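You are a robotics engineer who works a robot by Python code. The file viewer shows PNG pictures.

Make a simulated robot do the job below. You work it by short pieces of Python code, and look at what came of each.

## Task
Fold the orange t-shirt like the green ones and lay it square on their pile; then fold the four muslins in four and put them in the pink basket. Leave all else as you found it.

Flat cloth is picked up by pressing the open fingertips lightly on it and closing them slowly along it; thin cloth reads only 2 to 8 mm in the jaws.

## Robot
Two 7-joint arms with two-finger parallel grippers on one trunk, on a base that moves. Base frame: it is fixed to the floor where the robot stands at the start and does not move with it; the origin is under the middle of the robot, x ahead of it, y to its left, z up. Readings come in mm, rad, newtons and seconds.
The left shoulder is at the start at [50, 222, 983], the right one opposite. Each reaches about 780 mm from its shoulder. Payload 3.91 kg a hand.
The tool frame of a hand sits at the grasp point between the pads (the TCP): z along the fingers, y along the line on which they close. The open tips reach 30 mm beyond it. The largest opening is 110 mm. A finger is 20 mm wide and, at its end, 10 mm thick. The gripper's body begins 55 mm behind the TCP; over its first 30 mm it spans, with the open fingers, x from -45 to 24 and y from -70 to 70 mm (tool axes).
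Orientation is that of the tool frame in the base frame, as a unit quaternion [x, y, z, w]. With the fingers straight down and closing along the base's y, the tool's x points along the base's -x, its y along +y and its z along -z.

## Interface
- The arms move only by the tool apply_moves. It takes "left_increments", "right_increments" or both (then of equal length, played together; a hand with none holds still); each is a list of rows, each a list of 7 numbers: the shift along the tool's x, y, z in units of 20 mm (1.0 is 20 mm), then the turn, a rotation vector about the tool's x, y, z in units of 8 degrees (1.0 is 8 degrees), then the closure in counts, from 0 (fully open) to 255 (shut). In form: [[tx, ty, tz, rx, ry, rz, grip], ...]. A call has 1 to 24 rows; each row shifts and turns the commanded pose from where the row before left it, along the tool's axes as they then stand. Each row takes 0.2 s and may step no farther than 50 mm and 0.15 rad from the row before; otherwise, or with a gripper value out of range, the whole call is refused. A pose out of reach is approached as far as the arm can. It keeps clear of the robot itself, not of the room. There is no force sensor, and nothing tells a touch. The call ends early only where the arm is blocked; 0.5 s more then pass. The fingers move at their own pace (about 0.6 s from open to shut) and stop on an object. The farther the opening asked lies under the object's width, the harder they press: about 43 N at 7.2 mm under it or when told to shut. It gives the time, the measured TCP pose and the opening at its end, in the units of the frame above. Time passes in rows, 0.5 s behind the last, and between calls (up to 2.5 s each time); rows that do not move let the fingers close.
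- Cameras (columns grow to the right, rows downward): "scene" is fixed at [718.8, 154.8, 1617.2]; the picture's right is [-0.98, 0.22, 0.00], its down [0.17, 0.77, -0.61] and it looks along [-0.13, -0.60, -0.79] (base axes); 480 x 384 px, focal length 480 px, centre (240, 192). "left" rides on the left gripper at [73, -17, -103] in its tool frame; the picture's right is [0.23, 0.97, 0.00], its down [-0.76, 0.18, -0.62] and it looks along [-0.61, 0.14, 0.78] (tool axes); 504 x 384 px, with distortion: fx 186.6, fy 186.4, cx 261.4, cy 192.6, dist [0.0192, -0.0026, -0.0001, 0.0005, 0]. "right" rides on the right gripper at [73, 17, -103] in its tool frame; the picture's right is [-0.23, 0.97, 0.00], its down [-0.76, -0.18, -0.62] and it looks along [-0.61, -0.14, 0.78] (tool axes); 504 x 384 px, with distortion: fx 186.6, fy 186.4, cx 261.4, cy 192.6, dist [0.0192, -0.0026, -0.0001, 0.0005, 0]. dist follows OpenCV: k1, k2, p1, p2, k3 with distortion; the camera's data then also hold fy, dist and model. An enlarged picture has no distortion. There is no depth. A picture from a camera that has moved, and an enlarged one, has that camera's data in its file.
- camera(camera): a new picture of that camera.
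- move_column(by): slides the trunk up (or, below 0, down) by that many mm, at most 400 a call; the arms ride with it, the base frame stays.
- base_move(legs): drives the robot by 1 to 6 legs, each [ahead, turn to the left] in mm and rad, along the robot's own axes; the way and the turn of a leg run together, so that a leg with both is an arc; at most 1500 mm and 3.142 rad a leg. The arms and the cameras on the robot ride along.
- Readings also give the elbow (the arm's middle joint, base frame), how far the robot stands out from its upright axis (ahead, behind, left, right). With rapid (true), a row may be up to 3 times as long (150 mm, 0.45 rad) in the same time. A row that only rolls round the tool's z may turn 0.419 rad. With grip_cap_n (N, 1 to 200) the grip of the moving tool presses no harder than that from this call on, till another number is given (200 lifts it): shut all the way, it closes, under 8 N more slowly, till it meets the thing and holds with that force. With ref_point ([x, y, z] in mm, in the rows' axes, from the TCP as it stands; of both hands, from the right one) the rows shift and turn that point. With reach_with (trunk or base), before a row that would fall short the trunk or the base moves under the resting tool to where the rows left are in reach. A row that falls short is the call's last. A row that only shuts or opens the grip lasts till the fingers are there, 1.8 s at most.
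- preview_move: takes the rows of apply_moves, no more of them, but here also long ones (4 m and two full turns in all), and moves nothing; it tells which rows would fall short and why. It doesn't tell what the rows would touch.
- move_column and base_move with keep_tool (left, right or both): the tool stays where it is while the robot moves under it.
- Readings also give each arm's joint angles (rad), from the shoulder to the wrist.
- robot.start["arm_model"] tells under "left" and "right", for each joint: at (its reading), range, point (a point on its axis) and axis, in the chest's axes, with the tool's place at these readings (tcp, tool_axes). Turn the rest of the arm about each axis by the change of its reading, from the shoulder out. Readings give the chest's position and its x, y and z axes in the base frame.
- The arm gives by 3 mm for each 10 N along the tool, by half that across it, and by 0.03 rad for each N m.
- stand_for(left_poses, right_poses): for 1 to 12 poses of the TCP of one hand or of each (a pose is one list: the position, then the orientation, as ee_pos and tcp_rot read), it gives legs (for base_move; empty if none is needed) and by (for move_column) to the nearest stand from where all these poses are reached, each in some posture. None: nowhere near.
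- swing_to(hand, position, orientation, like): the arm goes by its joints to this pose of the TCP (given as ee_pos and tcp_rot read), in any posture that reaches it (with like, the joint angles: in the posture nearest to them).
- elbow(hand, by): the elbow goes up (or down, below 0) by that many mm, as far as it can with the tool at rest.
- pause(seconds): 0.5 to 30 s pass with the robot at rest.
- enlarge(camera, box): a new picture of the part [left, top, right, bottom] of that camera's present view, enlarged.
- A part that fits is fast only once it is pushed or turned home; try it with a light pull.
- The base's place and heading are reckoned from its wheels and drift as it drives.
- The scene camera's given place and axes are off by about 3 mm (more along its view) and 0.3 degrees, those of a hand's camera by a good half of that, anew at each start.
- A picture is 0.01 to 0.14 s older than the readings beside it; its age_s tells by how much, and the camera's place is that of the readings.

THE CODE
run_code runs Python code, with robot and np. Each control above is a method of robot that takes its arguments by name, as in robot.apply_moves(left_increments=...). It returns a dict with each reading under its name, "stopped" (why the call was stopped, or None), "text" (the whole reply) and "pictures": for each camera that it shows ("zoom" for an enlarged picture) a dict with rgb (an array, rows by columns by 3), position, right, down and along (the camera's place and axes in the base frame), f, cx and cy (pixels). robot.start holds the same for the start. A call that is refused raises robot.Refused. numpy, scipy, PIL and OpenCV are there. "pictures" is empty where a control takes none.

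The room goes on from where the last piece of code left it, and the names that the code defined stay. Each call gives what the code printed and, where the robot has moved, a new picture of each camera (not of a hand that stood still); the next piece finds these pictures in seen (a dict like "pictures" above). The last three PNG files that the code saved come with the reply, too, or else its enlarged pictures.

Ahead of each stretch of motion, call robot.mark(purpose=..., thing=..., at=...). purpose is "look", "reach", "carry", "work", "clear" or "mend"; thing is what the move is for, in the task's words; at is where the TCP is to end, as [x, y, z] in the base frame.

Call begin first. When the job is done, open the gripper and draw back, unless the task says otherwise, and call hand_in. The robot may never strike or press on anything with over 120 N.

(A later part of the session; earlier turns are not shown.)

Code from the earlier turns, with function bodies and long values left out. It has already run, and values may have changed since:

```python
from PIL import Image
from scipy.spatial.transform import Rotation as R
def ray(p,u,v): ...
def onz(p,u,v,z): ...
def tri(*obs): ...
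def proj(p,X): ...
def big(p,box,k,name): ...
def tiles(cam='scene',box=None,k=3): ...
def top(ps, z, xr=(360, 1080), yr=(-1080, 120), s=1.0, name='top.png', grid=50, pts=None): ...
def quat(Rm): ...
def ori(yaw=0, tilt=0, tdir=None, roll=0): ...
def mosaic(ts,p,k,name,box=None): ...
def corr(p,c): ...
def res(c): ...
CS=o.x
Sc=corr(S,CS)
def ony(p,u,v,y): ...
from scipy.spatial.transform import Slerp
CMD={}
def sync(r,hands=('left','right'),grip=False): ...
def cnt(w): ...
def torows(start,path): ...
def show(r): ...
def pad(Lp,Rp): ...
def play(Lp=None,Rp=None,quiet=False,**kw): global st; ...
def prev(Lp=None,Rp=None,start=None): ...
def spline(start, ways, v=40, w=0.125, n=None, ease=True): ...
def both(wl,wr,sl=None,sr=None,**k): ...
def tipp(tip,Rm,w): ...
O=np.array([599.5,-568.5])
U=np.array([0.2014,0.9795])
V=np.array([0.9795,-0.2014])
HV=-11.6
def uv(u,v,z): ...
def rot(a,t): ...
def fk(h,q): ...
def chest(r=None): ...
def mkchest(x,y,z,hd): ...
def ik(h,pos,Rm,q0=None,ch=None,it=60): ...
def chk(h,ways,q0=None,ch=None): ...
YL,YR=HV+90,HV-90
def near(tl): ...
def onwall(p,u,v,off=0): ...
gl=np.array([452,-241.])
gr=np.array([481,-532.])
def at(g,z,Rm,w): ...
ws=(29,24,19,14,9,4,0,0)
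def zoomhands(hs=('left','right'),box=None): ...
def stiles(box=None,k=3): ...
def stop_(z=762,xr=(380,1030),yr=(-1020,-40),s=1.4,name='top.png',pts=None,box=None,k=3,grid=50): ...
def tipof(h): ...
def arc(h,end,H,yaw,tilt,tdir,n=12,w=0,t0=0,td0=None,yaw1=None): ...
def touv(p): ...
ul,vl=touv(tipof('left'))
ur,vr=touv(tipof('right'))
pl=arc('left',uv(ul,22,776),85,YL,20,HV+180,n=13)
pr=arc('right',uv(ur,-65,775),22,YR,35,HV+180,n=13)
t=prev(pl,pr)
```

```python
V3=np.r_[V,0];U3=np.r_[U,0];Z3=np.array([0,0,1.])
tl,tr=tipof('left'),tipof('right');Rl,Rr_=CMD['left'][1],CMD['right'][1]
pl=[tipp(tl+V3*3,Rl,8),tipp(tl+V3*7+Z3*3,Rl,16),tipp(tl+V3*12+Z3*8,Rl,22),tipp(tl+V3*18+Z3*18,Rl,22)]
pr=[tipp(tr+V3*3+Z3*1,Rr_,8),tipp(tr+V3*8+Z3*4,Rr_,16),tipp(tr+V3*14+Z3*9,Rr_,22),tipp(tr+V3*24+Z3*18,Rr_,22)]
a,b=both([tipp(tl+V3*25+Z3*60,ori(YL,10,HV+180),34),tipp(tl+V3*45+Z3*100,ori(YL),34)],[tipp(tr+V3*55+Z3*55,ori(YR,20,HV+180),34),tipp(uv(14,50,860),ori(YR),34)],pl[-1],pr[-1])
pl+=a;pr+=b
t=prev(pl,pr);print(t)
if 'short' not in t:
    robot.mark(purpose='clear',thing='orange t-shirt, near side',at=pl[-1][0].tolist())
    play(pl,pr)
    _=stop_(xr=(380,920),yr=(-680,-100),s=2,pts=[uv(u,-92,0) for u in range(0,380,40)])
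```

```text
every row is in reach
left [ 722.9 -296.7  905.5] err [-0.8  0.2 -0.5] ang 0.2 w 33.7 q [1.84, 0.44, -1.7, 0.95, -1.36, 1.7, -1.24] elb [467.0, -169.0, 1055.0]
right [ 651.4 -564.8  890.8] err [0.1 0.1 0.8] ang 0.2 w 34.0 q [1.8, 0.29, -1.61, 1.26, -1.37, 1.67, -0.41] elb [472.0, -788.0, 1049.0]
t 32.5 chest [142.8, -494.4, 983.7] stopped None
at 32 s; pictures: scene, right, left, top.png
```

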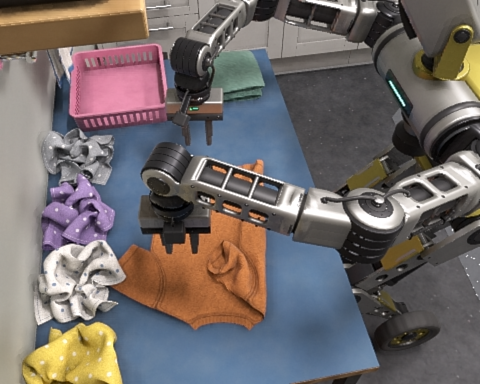

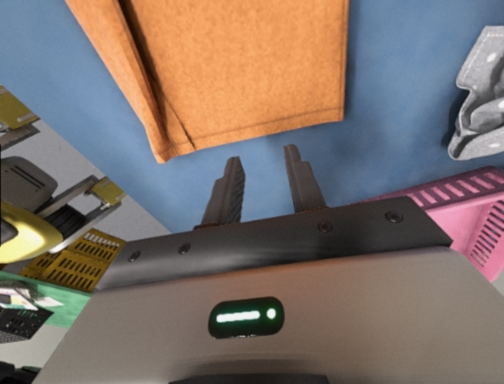

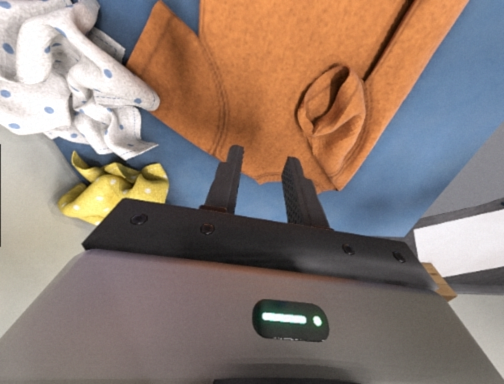

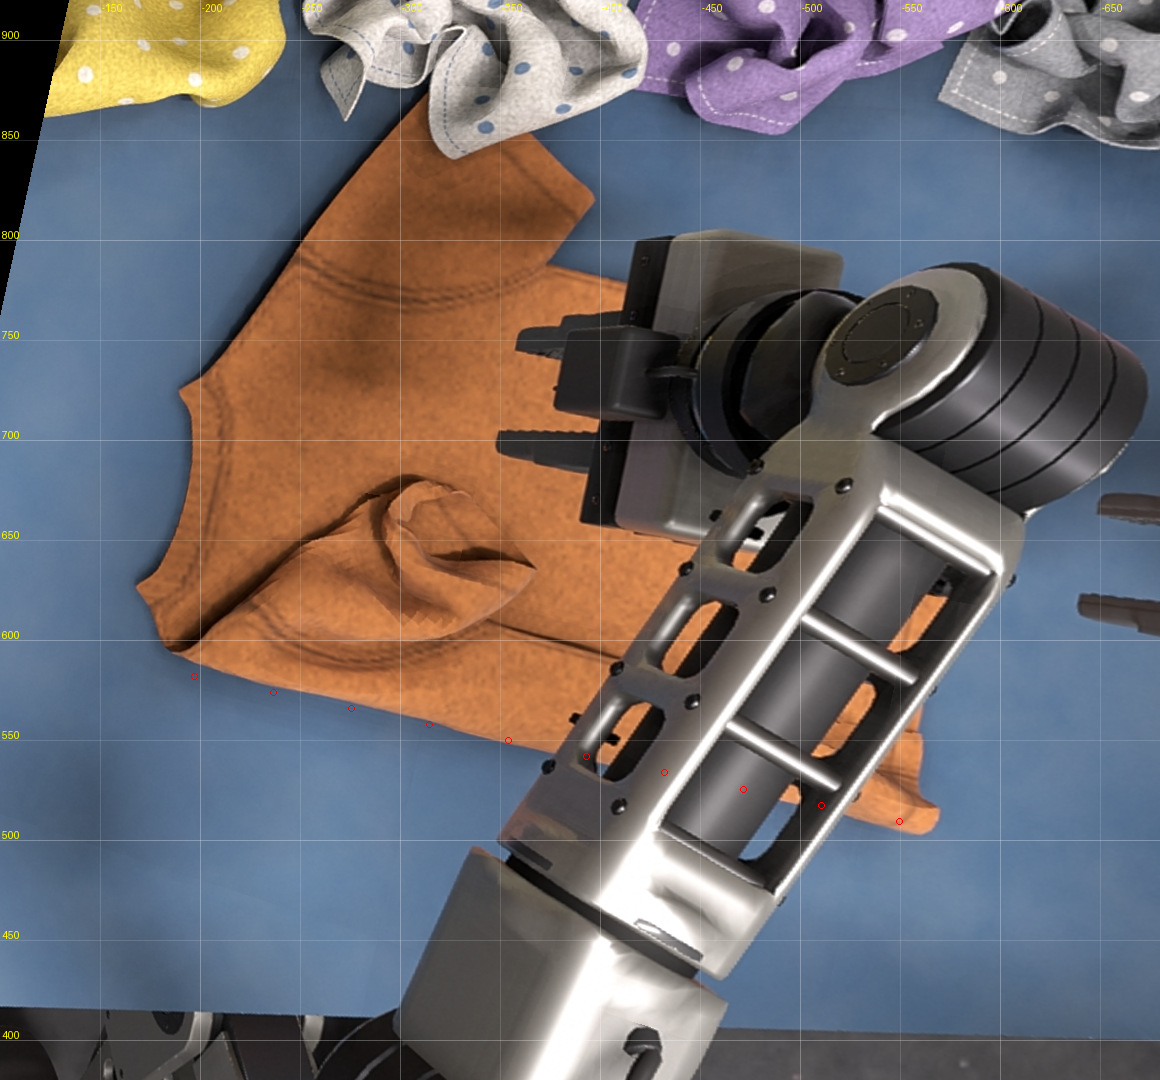

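```python
def hz(cam,box,name):
    z=robot.enlarge(camera=cam,box=box)['pictures']['zoom'];Image.fromarray(z['rgb']).resize((z['rgb'].shape[1]*2,z['rgb'].shape[0]*2),Image.BICUBIC).save(name);return z
L4=seen['left'];R4=seen['right']
za=hz('left',[270,40,430,200],'a.png');zb=hz('left',[40,0,240,170],'b.png');zc=hz('right',[70,40,240,175],'c.png')
```

```text
at 32 s; pictures: a.png, b.png, c.png
```

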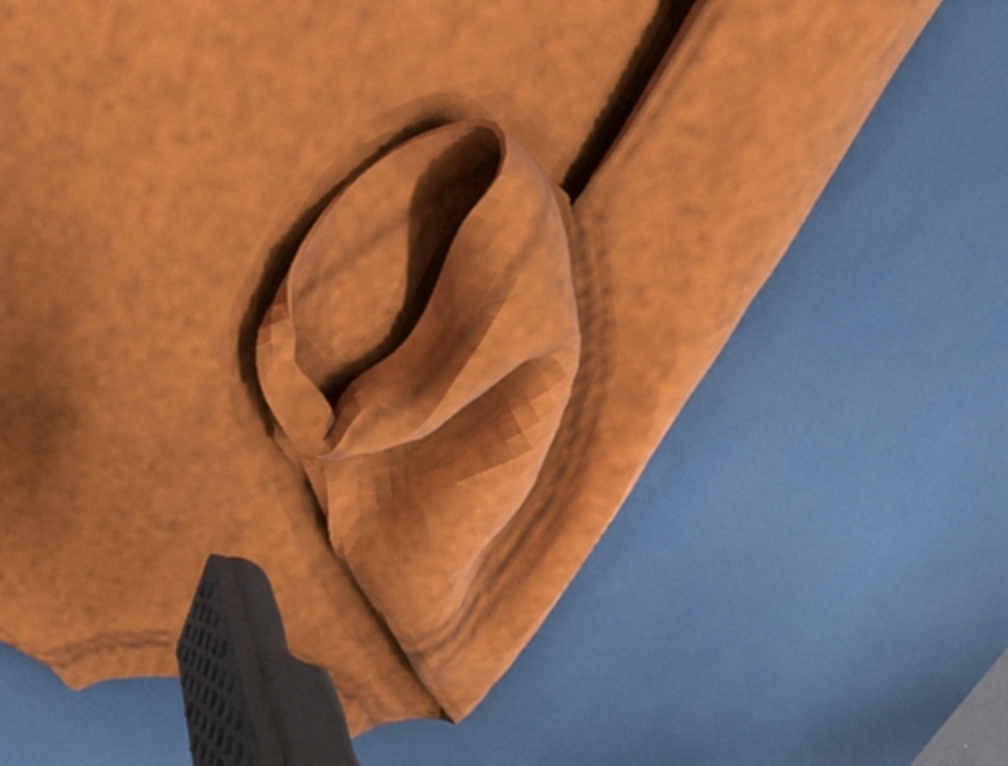

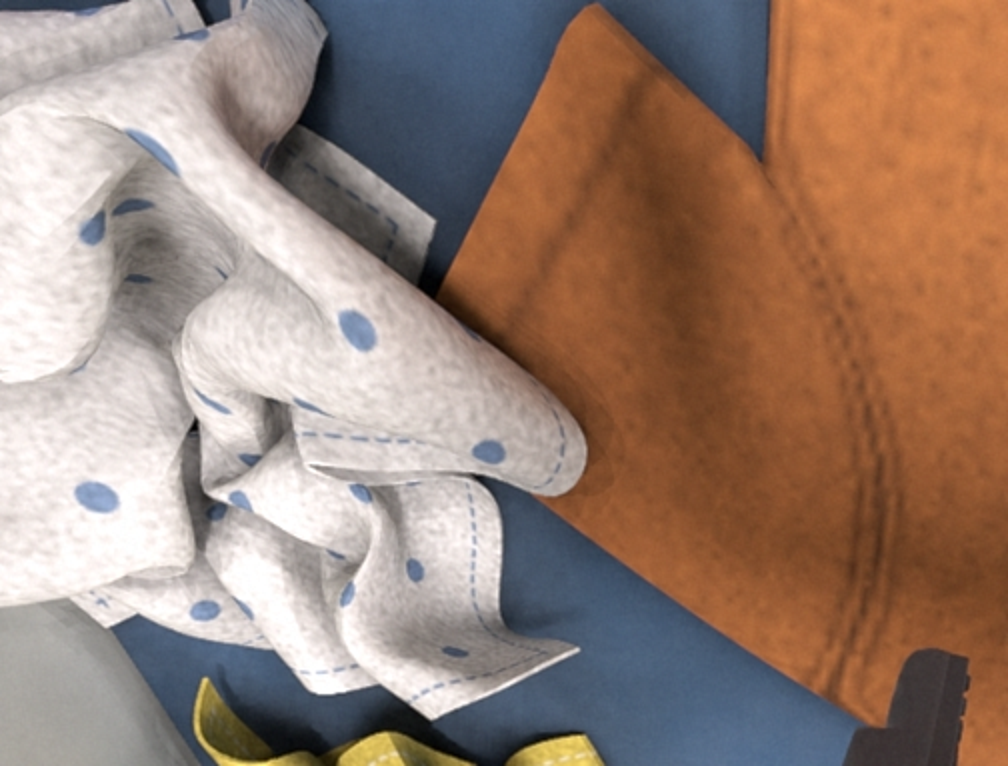

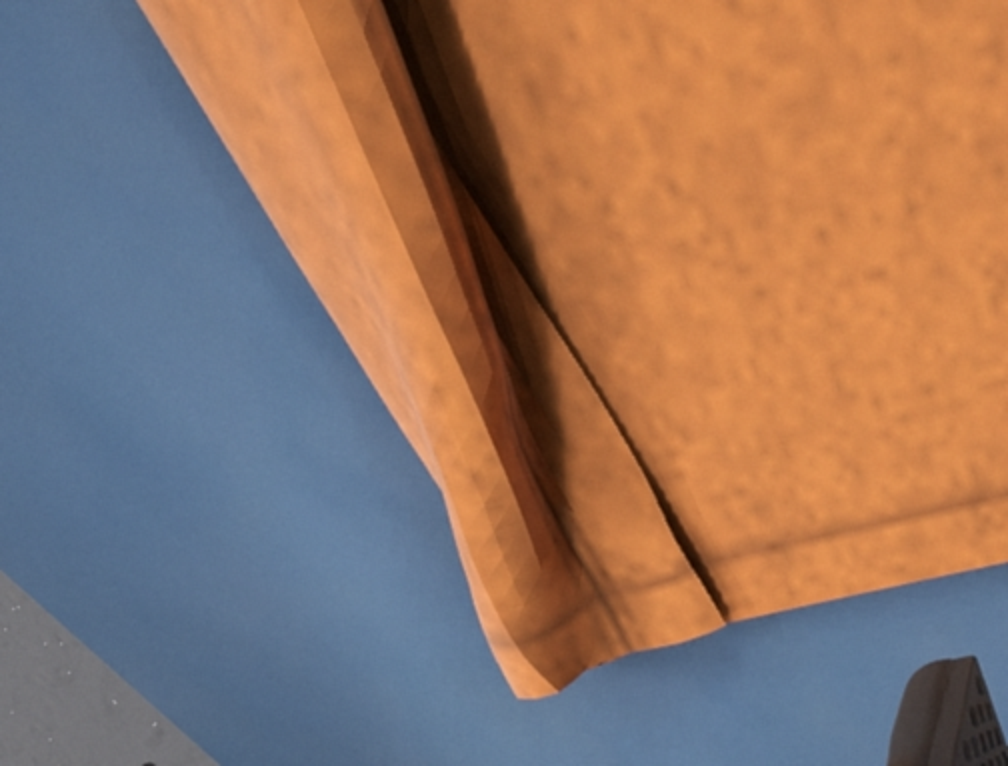

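```python
def sray(x,y,z=762):
    q=proj(Sc,[x,y,z])[0];return (Sc,q[0],q[1])
def T(o1,o2):
    p,e=tri(o1,o2);return np.round(p,1).tolist(),e,np.round(touv(p)).tolist()
print('hem loop',T(sray(503,-565),(zc,265,348)))
print('pleat',T(sray(553,-561),(zc,363,311)))
print('cuff b',T(sray(636,-368),(za,248,62)))
print('cuff a',T(sray(660,-293),(za,164,228)))
print('shoulder',T(sray(595,-186),(za,229,361)))
print('muslin tip',T(sray(841,-327),(zb,293,228)))
print('muslin corner',T(sray(860,-273),(zb,290,325)))
for n,q in (('b',(297,2)),('cuff/muslin',(219,148)),('top edge/muslin',(268,248)),('armpit',(382,82)),('under corner',(218,110))): p=onz(zb,*q,762);print(n,p,np.round(touv(p)))
print('hem far',onz(R4,344,120,762),np.round(touv(onz(R4,344,120,762))))
TL4=tiles('left',box=[0,0,504,250],k=3);TR4=tiles('right',box=[0,0,504,200],k=3)
_=top(TL4,765,xr=(480,1000),yr=(-520,-60),s=2,name='b.png',pts=[uv(u,-92,0) for u in range(0,380,40)])
_=top(TR4,765,xr=(440,1000),yr=(-780,-380),s=2,name='c.png',pts=[uv(u,-92,0) for u in range(0,380,40)])
```

```text
hem loop ([505.9, -555.6, 772.5], [0.4, 0.4], [-6.0, -94.0])
pleat ([552.7, -563.0, 759.3], [0.3, 0.3], [-4.0, -47.0])
cuff b ([637.6, -355.4, 782.8], [0.3, 0.3], [216.0, -6.0])
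cuff a ([659.7, -283.0, 782.1], [1.7, 1.7], [292.0, 1.0])
shoulder ([593.1, -185.3, 766.5], [2.6, 2.6], [374.0, -83.0])
muslin tip ([837.7, -316.2, 780.3], [0.7, 0.7], [295.0, 182.0])
muslin corner ([856.2, -264.0, 778.7], [1.0, 1.0], [350.0, 190.0])
b [ 818.  -397.8  762. ] [211. 180.]
cuff/muslin [ 870.5 -346.5  762. ] [272. 221.]
top edge/muslin [ 862.7 -301.   762. ] [315. 204.]
armpit [ 787.7 -373.5  762. ] [229. 145.]
under corner [ 864.9 -361.2  762. ] [256. 218.]
hem far [ 742.8 -604.7  762. ] [ -7. 148.]
at 32 s; pictures: b.png, c.png
```

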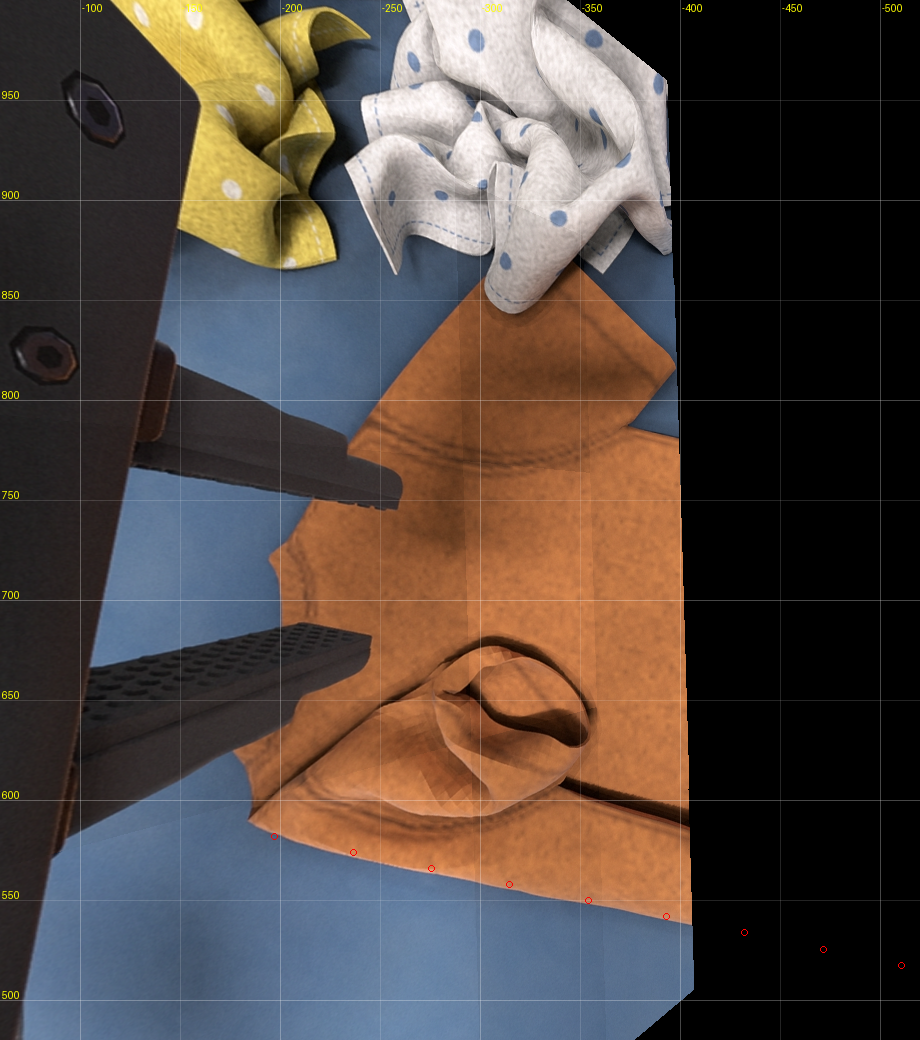

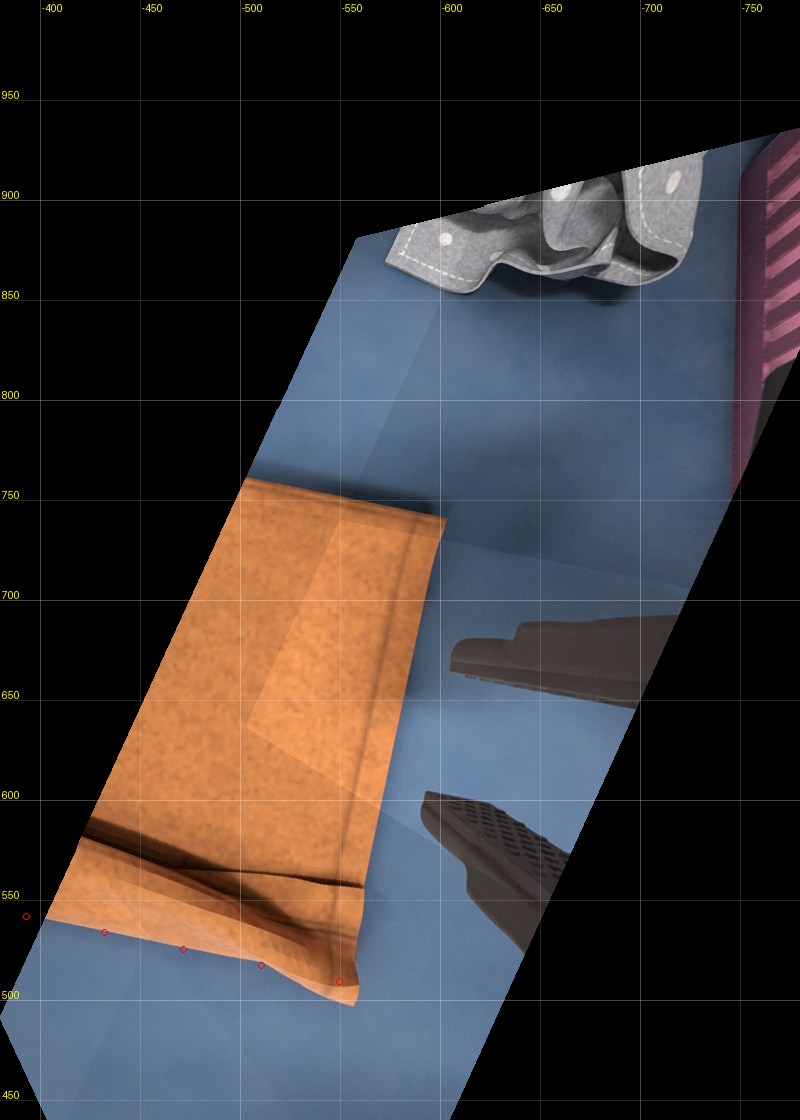

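```python
Rl,Rr_=ori(YL),ori(YR)
a,b=both([tipp(uv(275,-20,835),Rl,6),tipp(uv(262,-72,790),Rl,6),tipp(uv(262,-72,770),Rl,6)],[tipp(uv(12,-50,825),Rr_,6),tipp(uv(10,-118,790),Rr_,6),tipp(uv(10,-118,768),Rr_,6)])
c,d=both([tipp(uv(262,-45,768.5),Rl,6),tipp(uv(266,65,768),Rl,6)],[tipp(uv(10,-90,768),Rr_,6),tipp(uv(10,-25,767.5),Rr_,6)],a[-1],b[-1],v=18)
e,f=both([tipp(uv(262,75,795),Rl,20),tipp(uv(240,85,850),ori(65),34)],[tipp(uv(10,0,795),Rr_,20),tipp(uv(10,45,850),Rr_,34)],c[-1],d[-1])
pl,pr=a+c+e,b+d+f
t=prev(pl,pr);print(len(pl),t)
if 'short' not in t:
    robot.mark(purpose='work',thing='orange t-shirt, smooth the folded sleeve and hem',at=pl[-1][0].tolist())
    play(pl,pr)
    za=hz('left',[230,0,470,200],'a.png');zc=hz('right',[70,20,280,190],'c.png')
```

```text
20 every row is in reach
left [ 730.5 -350.2  880.1] err [-0.6  0.3  0.1] ang 0.4 w 33.9 q [1.78, 0.3, -1.7, 0.88, -1.37, 1.65, -1.42] elb [481.0, -207.0, 1043.0]
right [ 645.2 -567.   880.3] err [-0.4  0.8  0.3] ang 0.2 w 34.0 q [1.78, 0.32, -1.61, 1.31, -1.38, 1.65, -0.39] elb [471.0, -795.0, 1044.0]
t 37.0 chest [142.8, -494.3, 983.9] stopped None
at 37 s; pictures: scene, right, left, a.png, c.png
```

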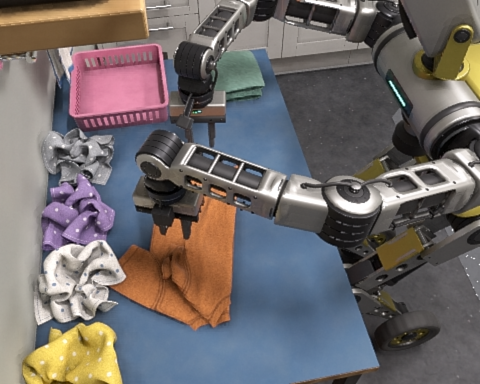

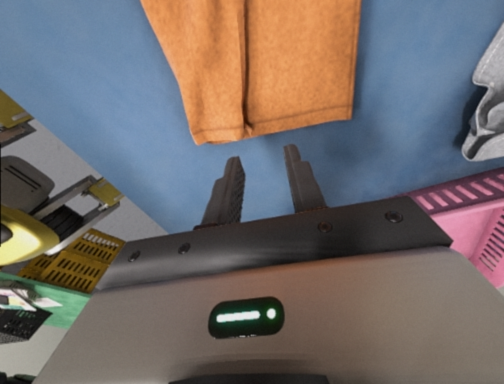

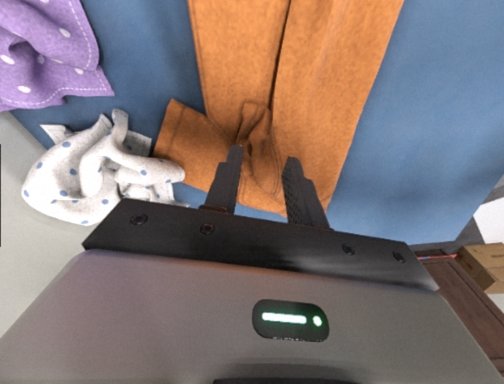

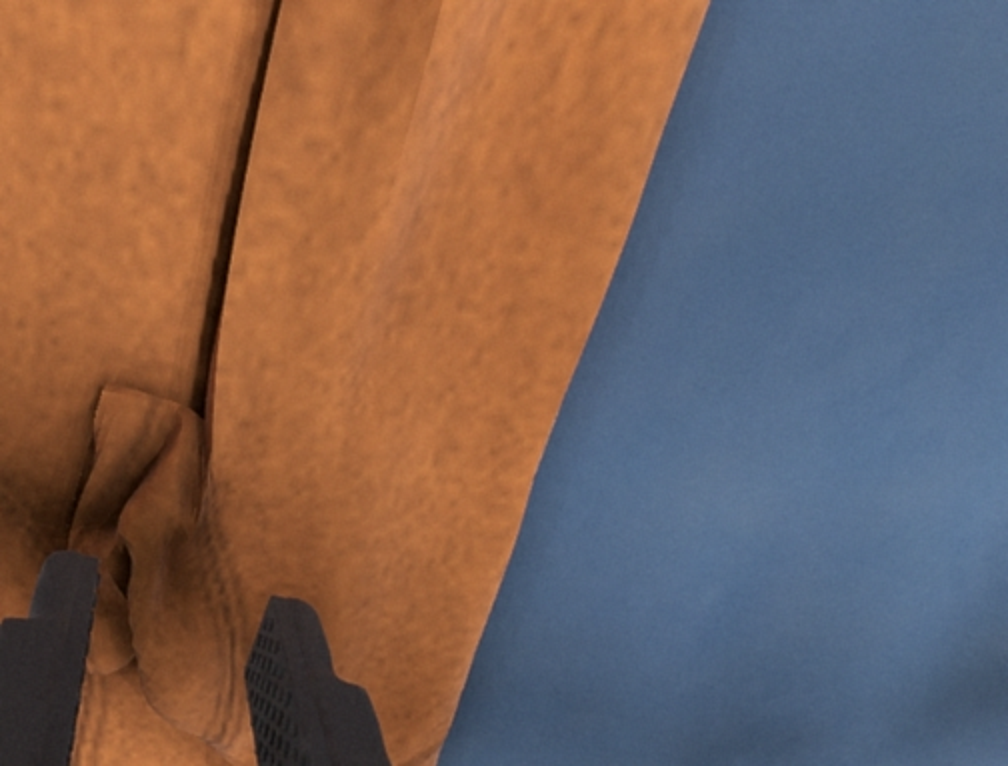

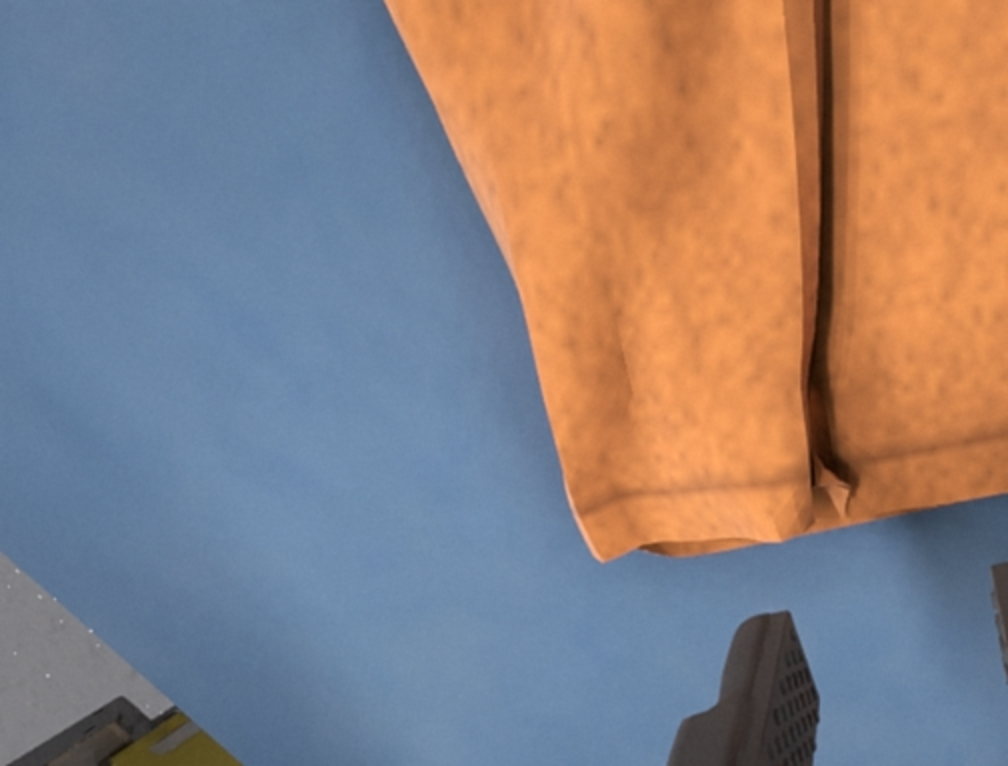

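```python
L5=seen['left'];R5=seen['right']
guide=[uv(u,-92,0) for u in range(0,380,40)]+[uv(u,77,0) for u in range(0,380,40)]
_=stop_(z=764,xr=(480,920),yr=(-680,-100),s=2,pts=guide,name='a.png')
TL5=tiles('left',box=[60,0,504,250],k=3);TR5=tiles('right',box=[0,0,504,200],k=3)
_=top(TL5,765,xr=(480,920),yr=(-520,-100),s=2.4,name='b.png',pts=guide)
_=top(TR5,765,xr=(480,920),yr=(-680,-340),s=2.4,name='c.png',pts=guide)
```

```text
at 37 s; pictures: a.png, b.png, c.png
```

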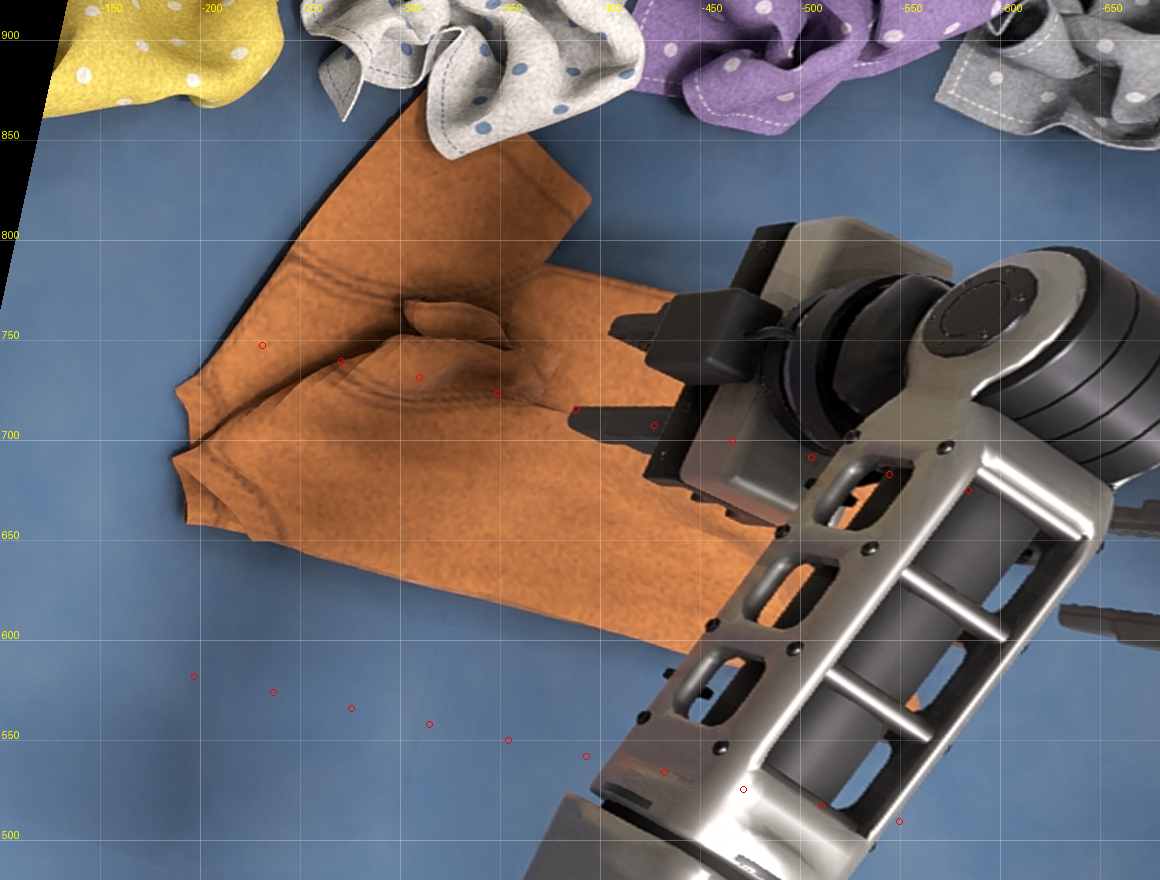

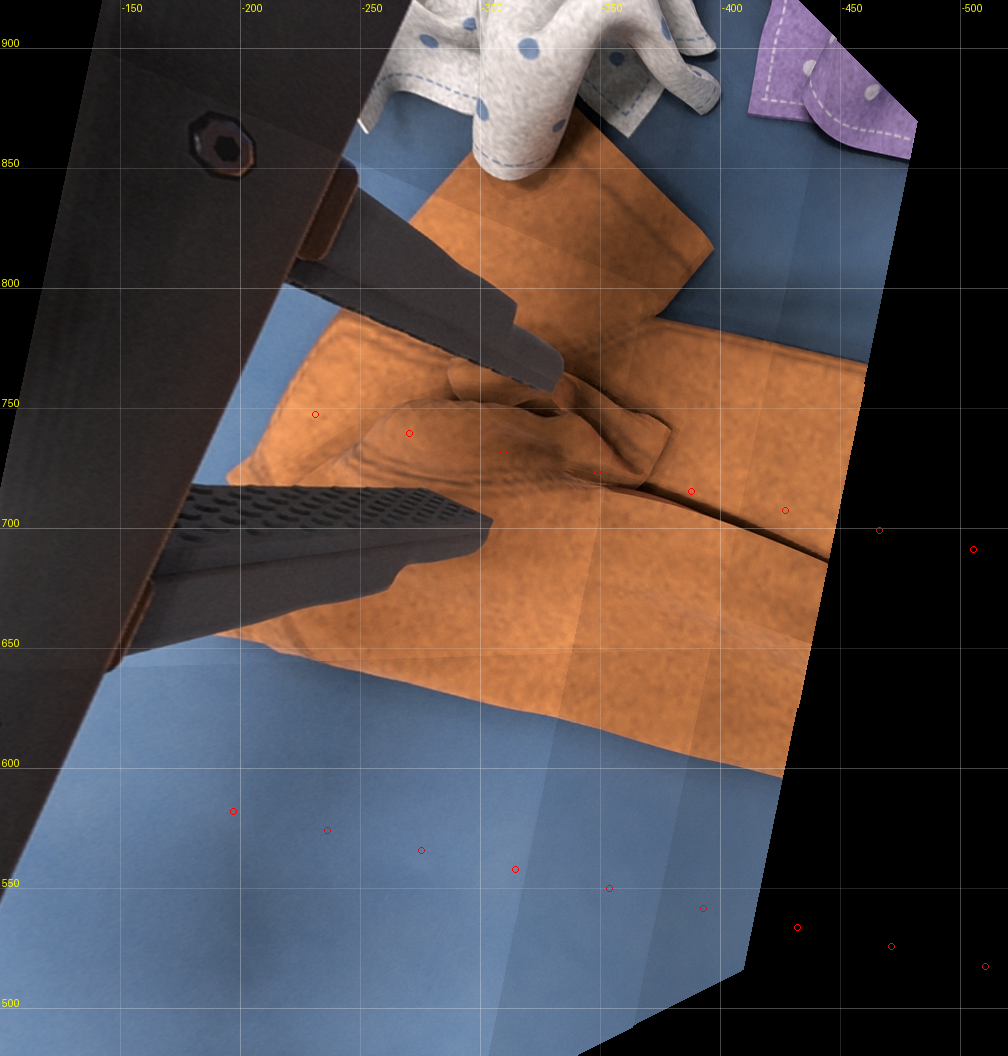

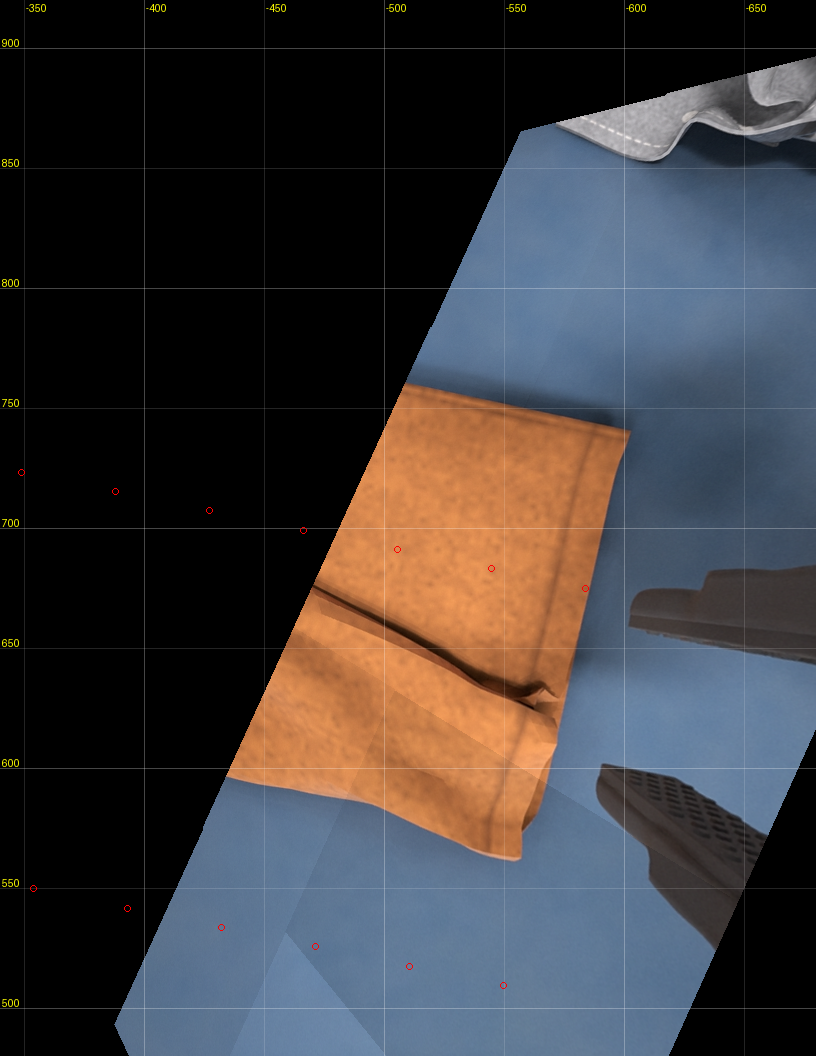

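```python
zs=corr(hz('scene',[145,235,225,299],'a.png'),CS)
za=hz('left',[200,85,320,215],'b.png');zc=hz('right',[175,85,285,165],'c.png')
```

```text
at 37 s; pictures: a.png, b.png, c.png
```

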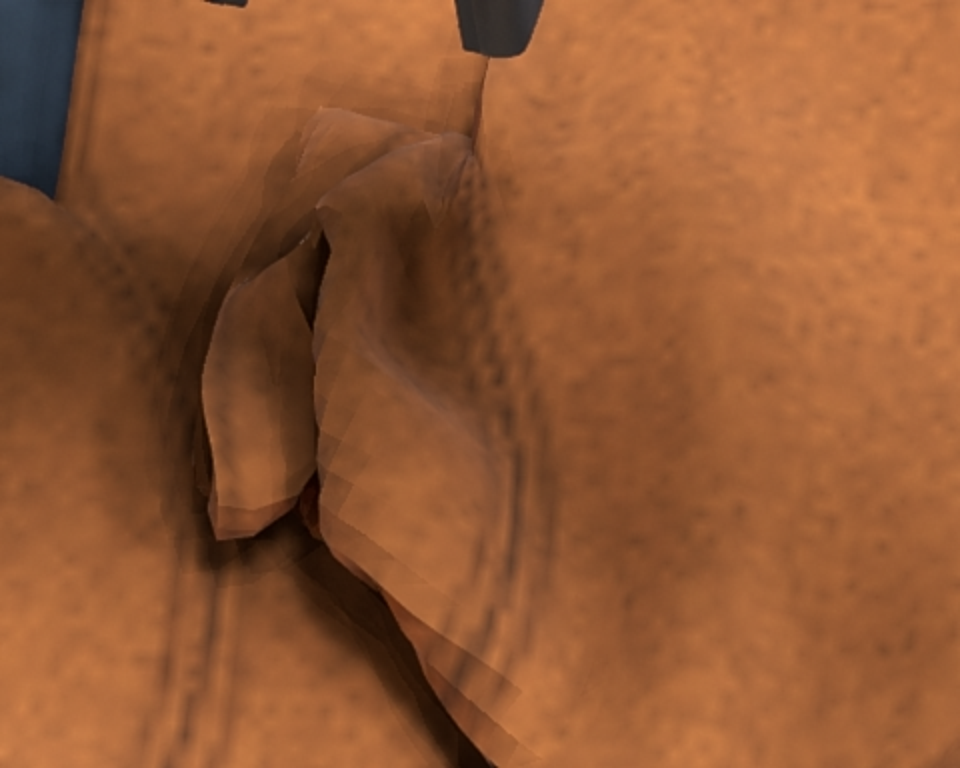

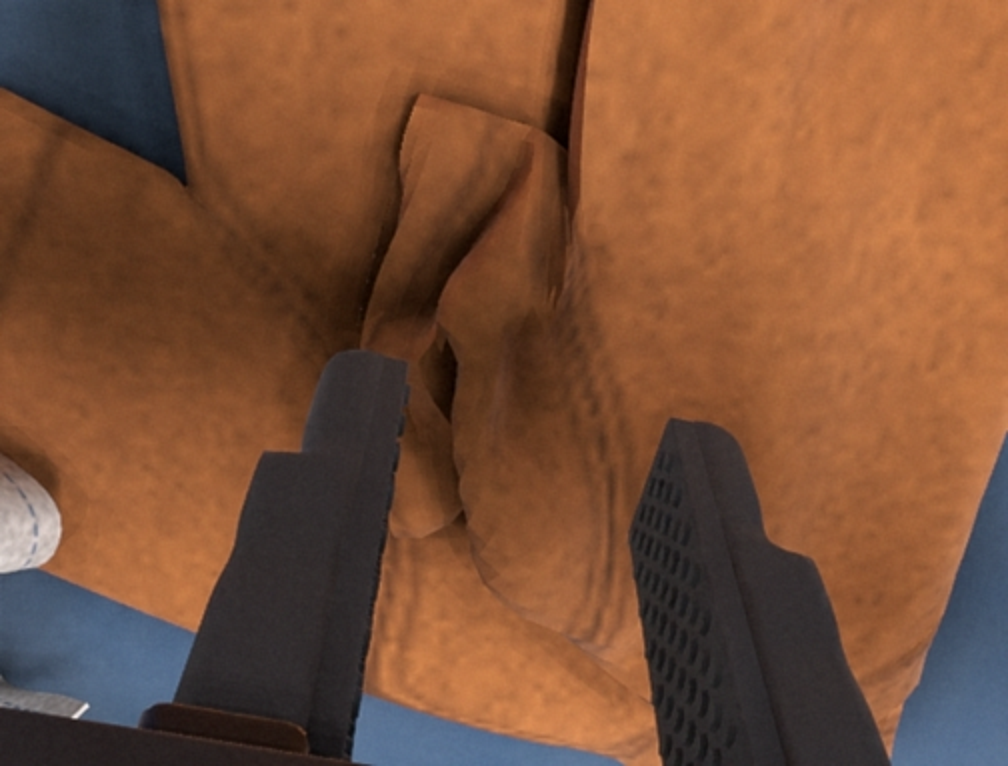

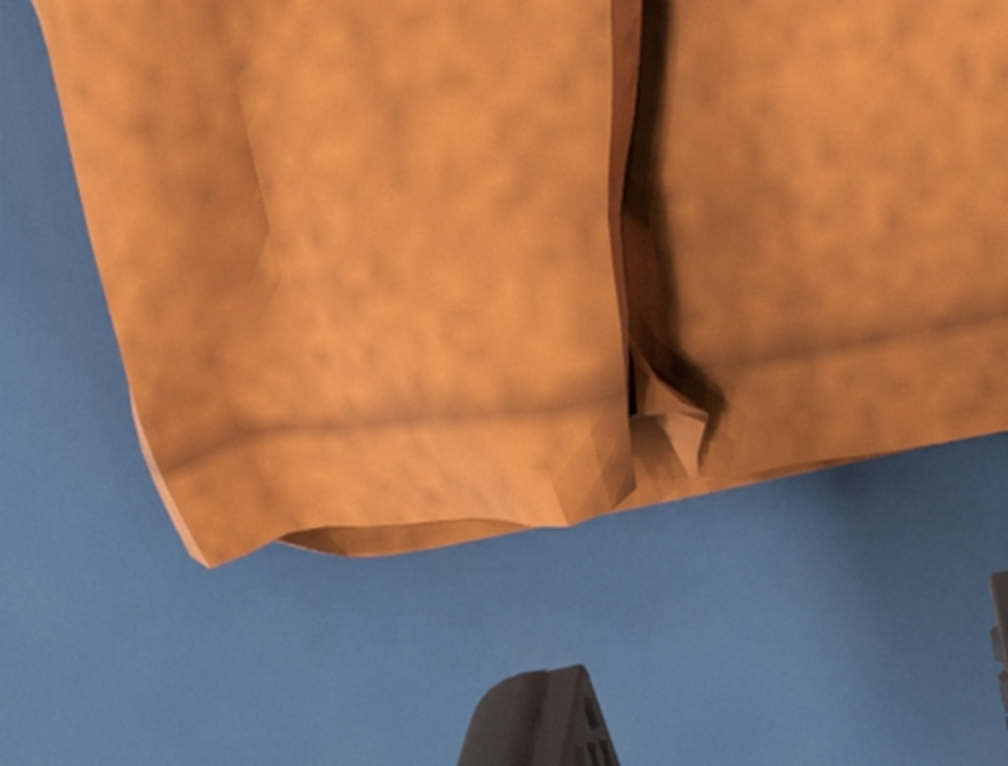

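```python
print('b',T((zs,161,54),(za,209,47.5)));print('bump',T((zs,159,103.5),(za,220,152)));print('crev',T((zs,156,240),(za,231,252)));print('a',T((zs,118,269),(za,208,269)))
zc5=zc;za5=za;zs5=zs
robot.mark(purpose='mend',thing='orange t-shirt, near fold rolled too far',at=[805,-351,880])
st=robot.base_move(legs=[[75,0]]);sync(st);show(st);print(st['robot x, y, heading'],st['stands out'])
zs=corr(hz('scene',[145,235,225,299],'a.png'),CS)
za=hz('left',[250,80,400,200],'b.png');zc=hz('right',[110,80,260,194],'c.png')
```

```text
b ([741.8, -379.6, 764.9], [0.6, 0.6], [214.0, 101.0])
bump ([744.4, -348.2, 784.9], [0.6, 0.6], [245.0, 98.0])
crev ([751.7, -301.5, 778.7], [0.9, 0.9], [292.0, 95.0])
a ([764.6, -294.3, 777.4], [1.5, 1.5], [302.0, 106.0])
left [ 803.6 -350.5  879.6] err [0. 0. 0.] ang 0.0 w 33.9 q [1.78, 0.3, -1.7, 0.88, -1.37, 1.65, -1.41] elb [554.0, -208.0, 1043.0]
right [ 718.1 -567.9  880.1] err [0. 0. 0.] ang 0.0 w 34.0 q [1.78, 0.32, -1.61, 1.32, -1.38, 1.65, -0.38] elb [544.0, -796.0, 1044.0]
t 38.2 chest [216.0, -495.3, 984.0] stopped None
[215.5, -494.0, -0.014] [650.0, 290.0, 360.0, 360.0]
at 38 s; pictures: scene, right, left, a.png, b.png, c.png
```

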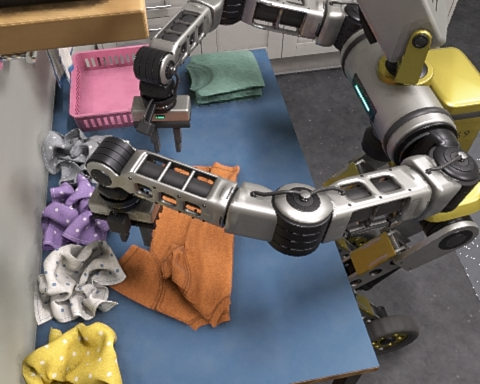

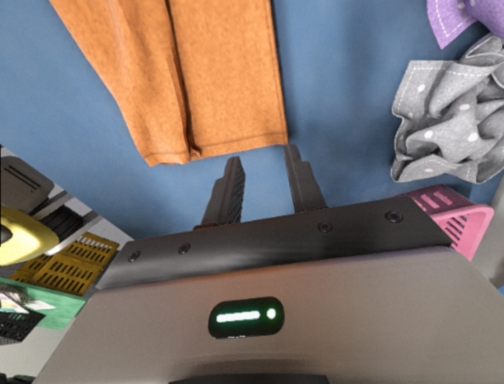

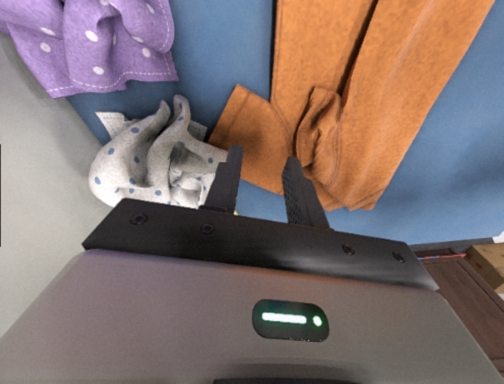

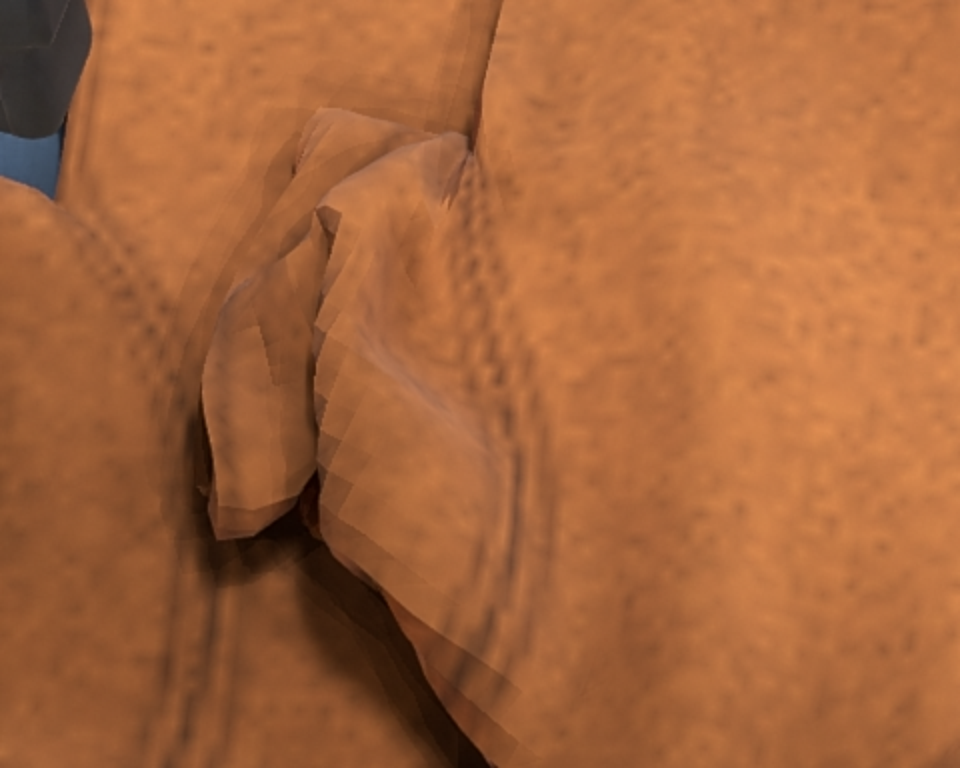

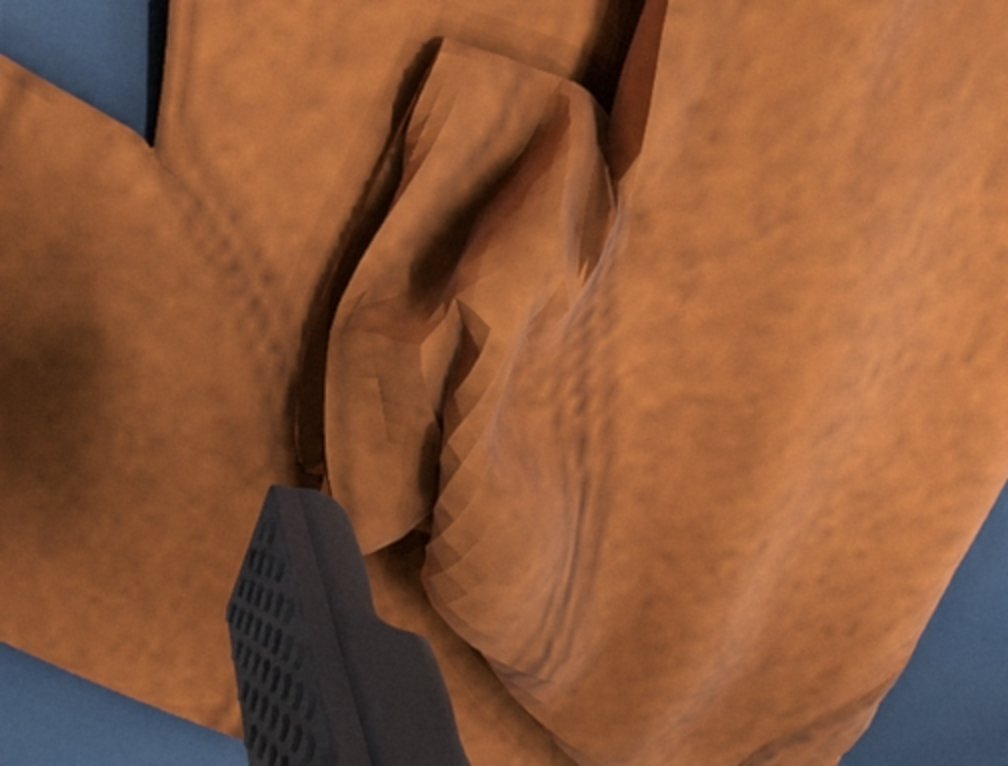

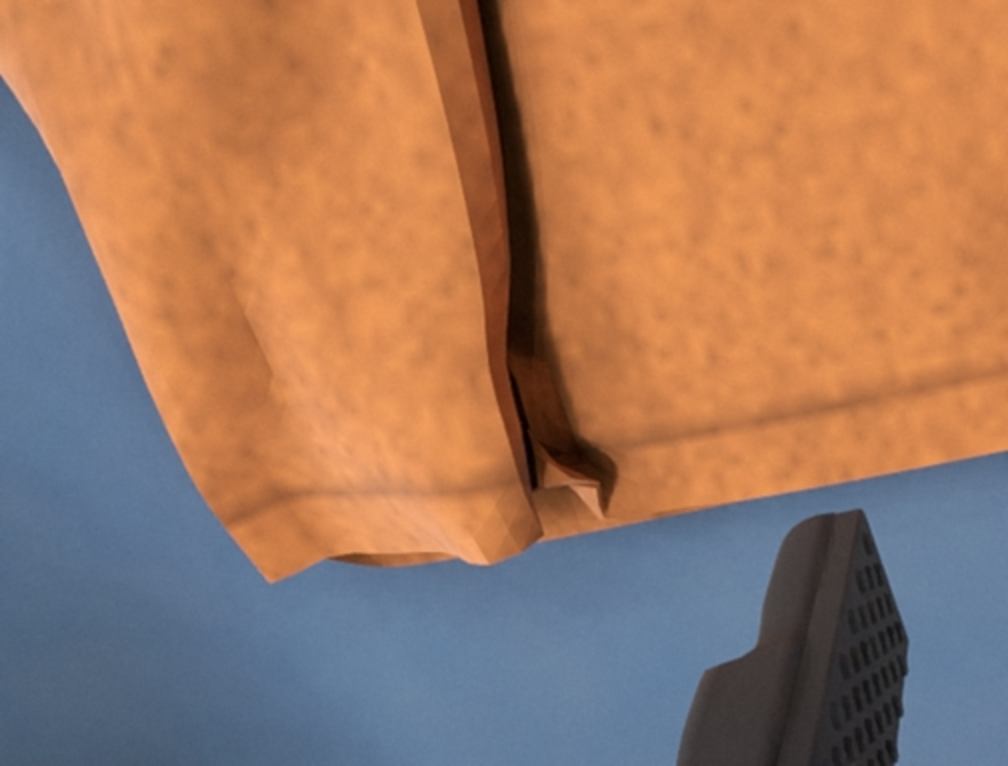

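```python
print('tab top',T((zc5,709/2,420/2),(zc,600/2,487/2)),'tab tip',T((zc5,698/2,478/2),(zc,604/2,518/2)))
print('roll',T((zc5,635/2,490/2),(zc,541/2,537/2)),'loop',T((zc5,210/2,567/2),(zc,272/2,583/2)))
print('b',T((zs,161,54),(za,221,19)),'bump',T((zs,159,103.5),(za,229,150)),'a',T((zs,127,269),(za,183,277)),'crev',T((zs,156,240),(za,217,257)))
```

```text
tab top ([634.4, -565.5, 769.4], [0.1, 0.1], [10.0, 34.0]) tab tip ([628.9, -572.8, 765.3], [0.1, 0.1], [2.0, 30.0])
roll ([624.5, -566.1, 780.2], [0.0, 0.0], [7.0, 24.0]) loop ([567.9, -554.4, 774.7], [0.2, 0.2], [7.0, -34.0])
b ([741.8, -379.5, 765.5], [0.6, 0.6], [214.0, 101.0]) bump ([744.7, -345.9, 788.8], [0.1, 0.1], [247.0, 97.0]) a ([761.9, -294.1, 777.7], [1.2, 1.2], [302.0, 104.0]) crev ([750.2, -301.5, 780.0], [2.4, 2.4], [292.0, 94.0])
at 38 s; pictures: none, as the robot has not moved
```

```python
Rl,Rr_=ori(YL),ori(YR)
gl=np.array([771,-310.]);gr=uv(11,37,0)[:2]
a,b=both([at(gl+V*8,805,Rl,28),at(gl+V*6,781,Rl,28)],[at(gr+V*25,805,Rr_,26),at(gr+V*16,774,Rr_,26)],v=30)
a+=[at(gl+V*2,777,Rl,28),at(gl,771,Rl,28),at(gl,766,Rl,28),at(gl,764,Rl,28)]
b+=[at(gr+V*6,773,Rr_,26),at(gr,770,Rr_,26),at(gr,765,Rr_,26),at(gr,763.3,Rr_,26)]
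robot.mark(purpose='mend',thing='orange t-shirt, near cuff and hem corner',at=a[-1][0].tolist())
play(a,b);zoomhands()
```

```text
left [ 771.  -310.1  796.2] err [ 0.  -0.1  2.2] ang 0.2 w 27.9 q [1.67, 0.53, -1.75, 1.22, -1.44, 1.48, -1.09] elb [537.0, -143.0, 1008.0]
right [ 638.  -564.9  794.3] err [0.  0.3 1. ] ang 0.2 w 25.9 q [1.66, 0.45, -1.68, 1.75, -1.5, 1.48, -0.09] elb [537.0, -834.0, 1007.0]
t 40.2 chest [215.9, -495.3, 984.1] stopped None
at 40 s; pictures: scene, right, left, hands.png
```

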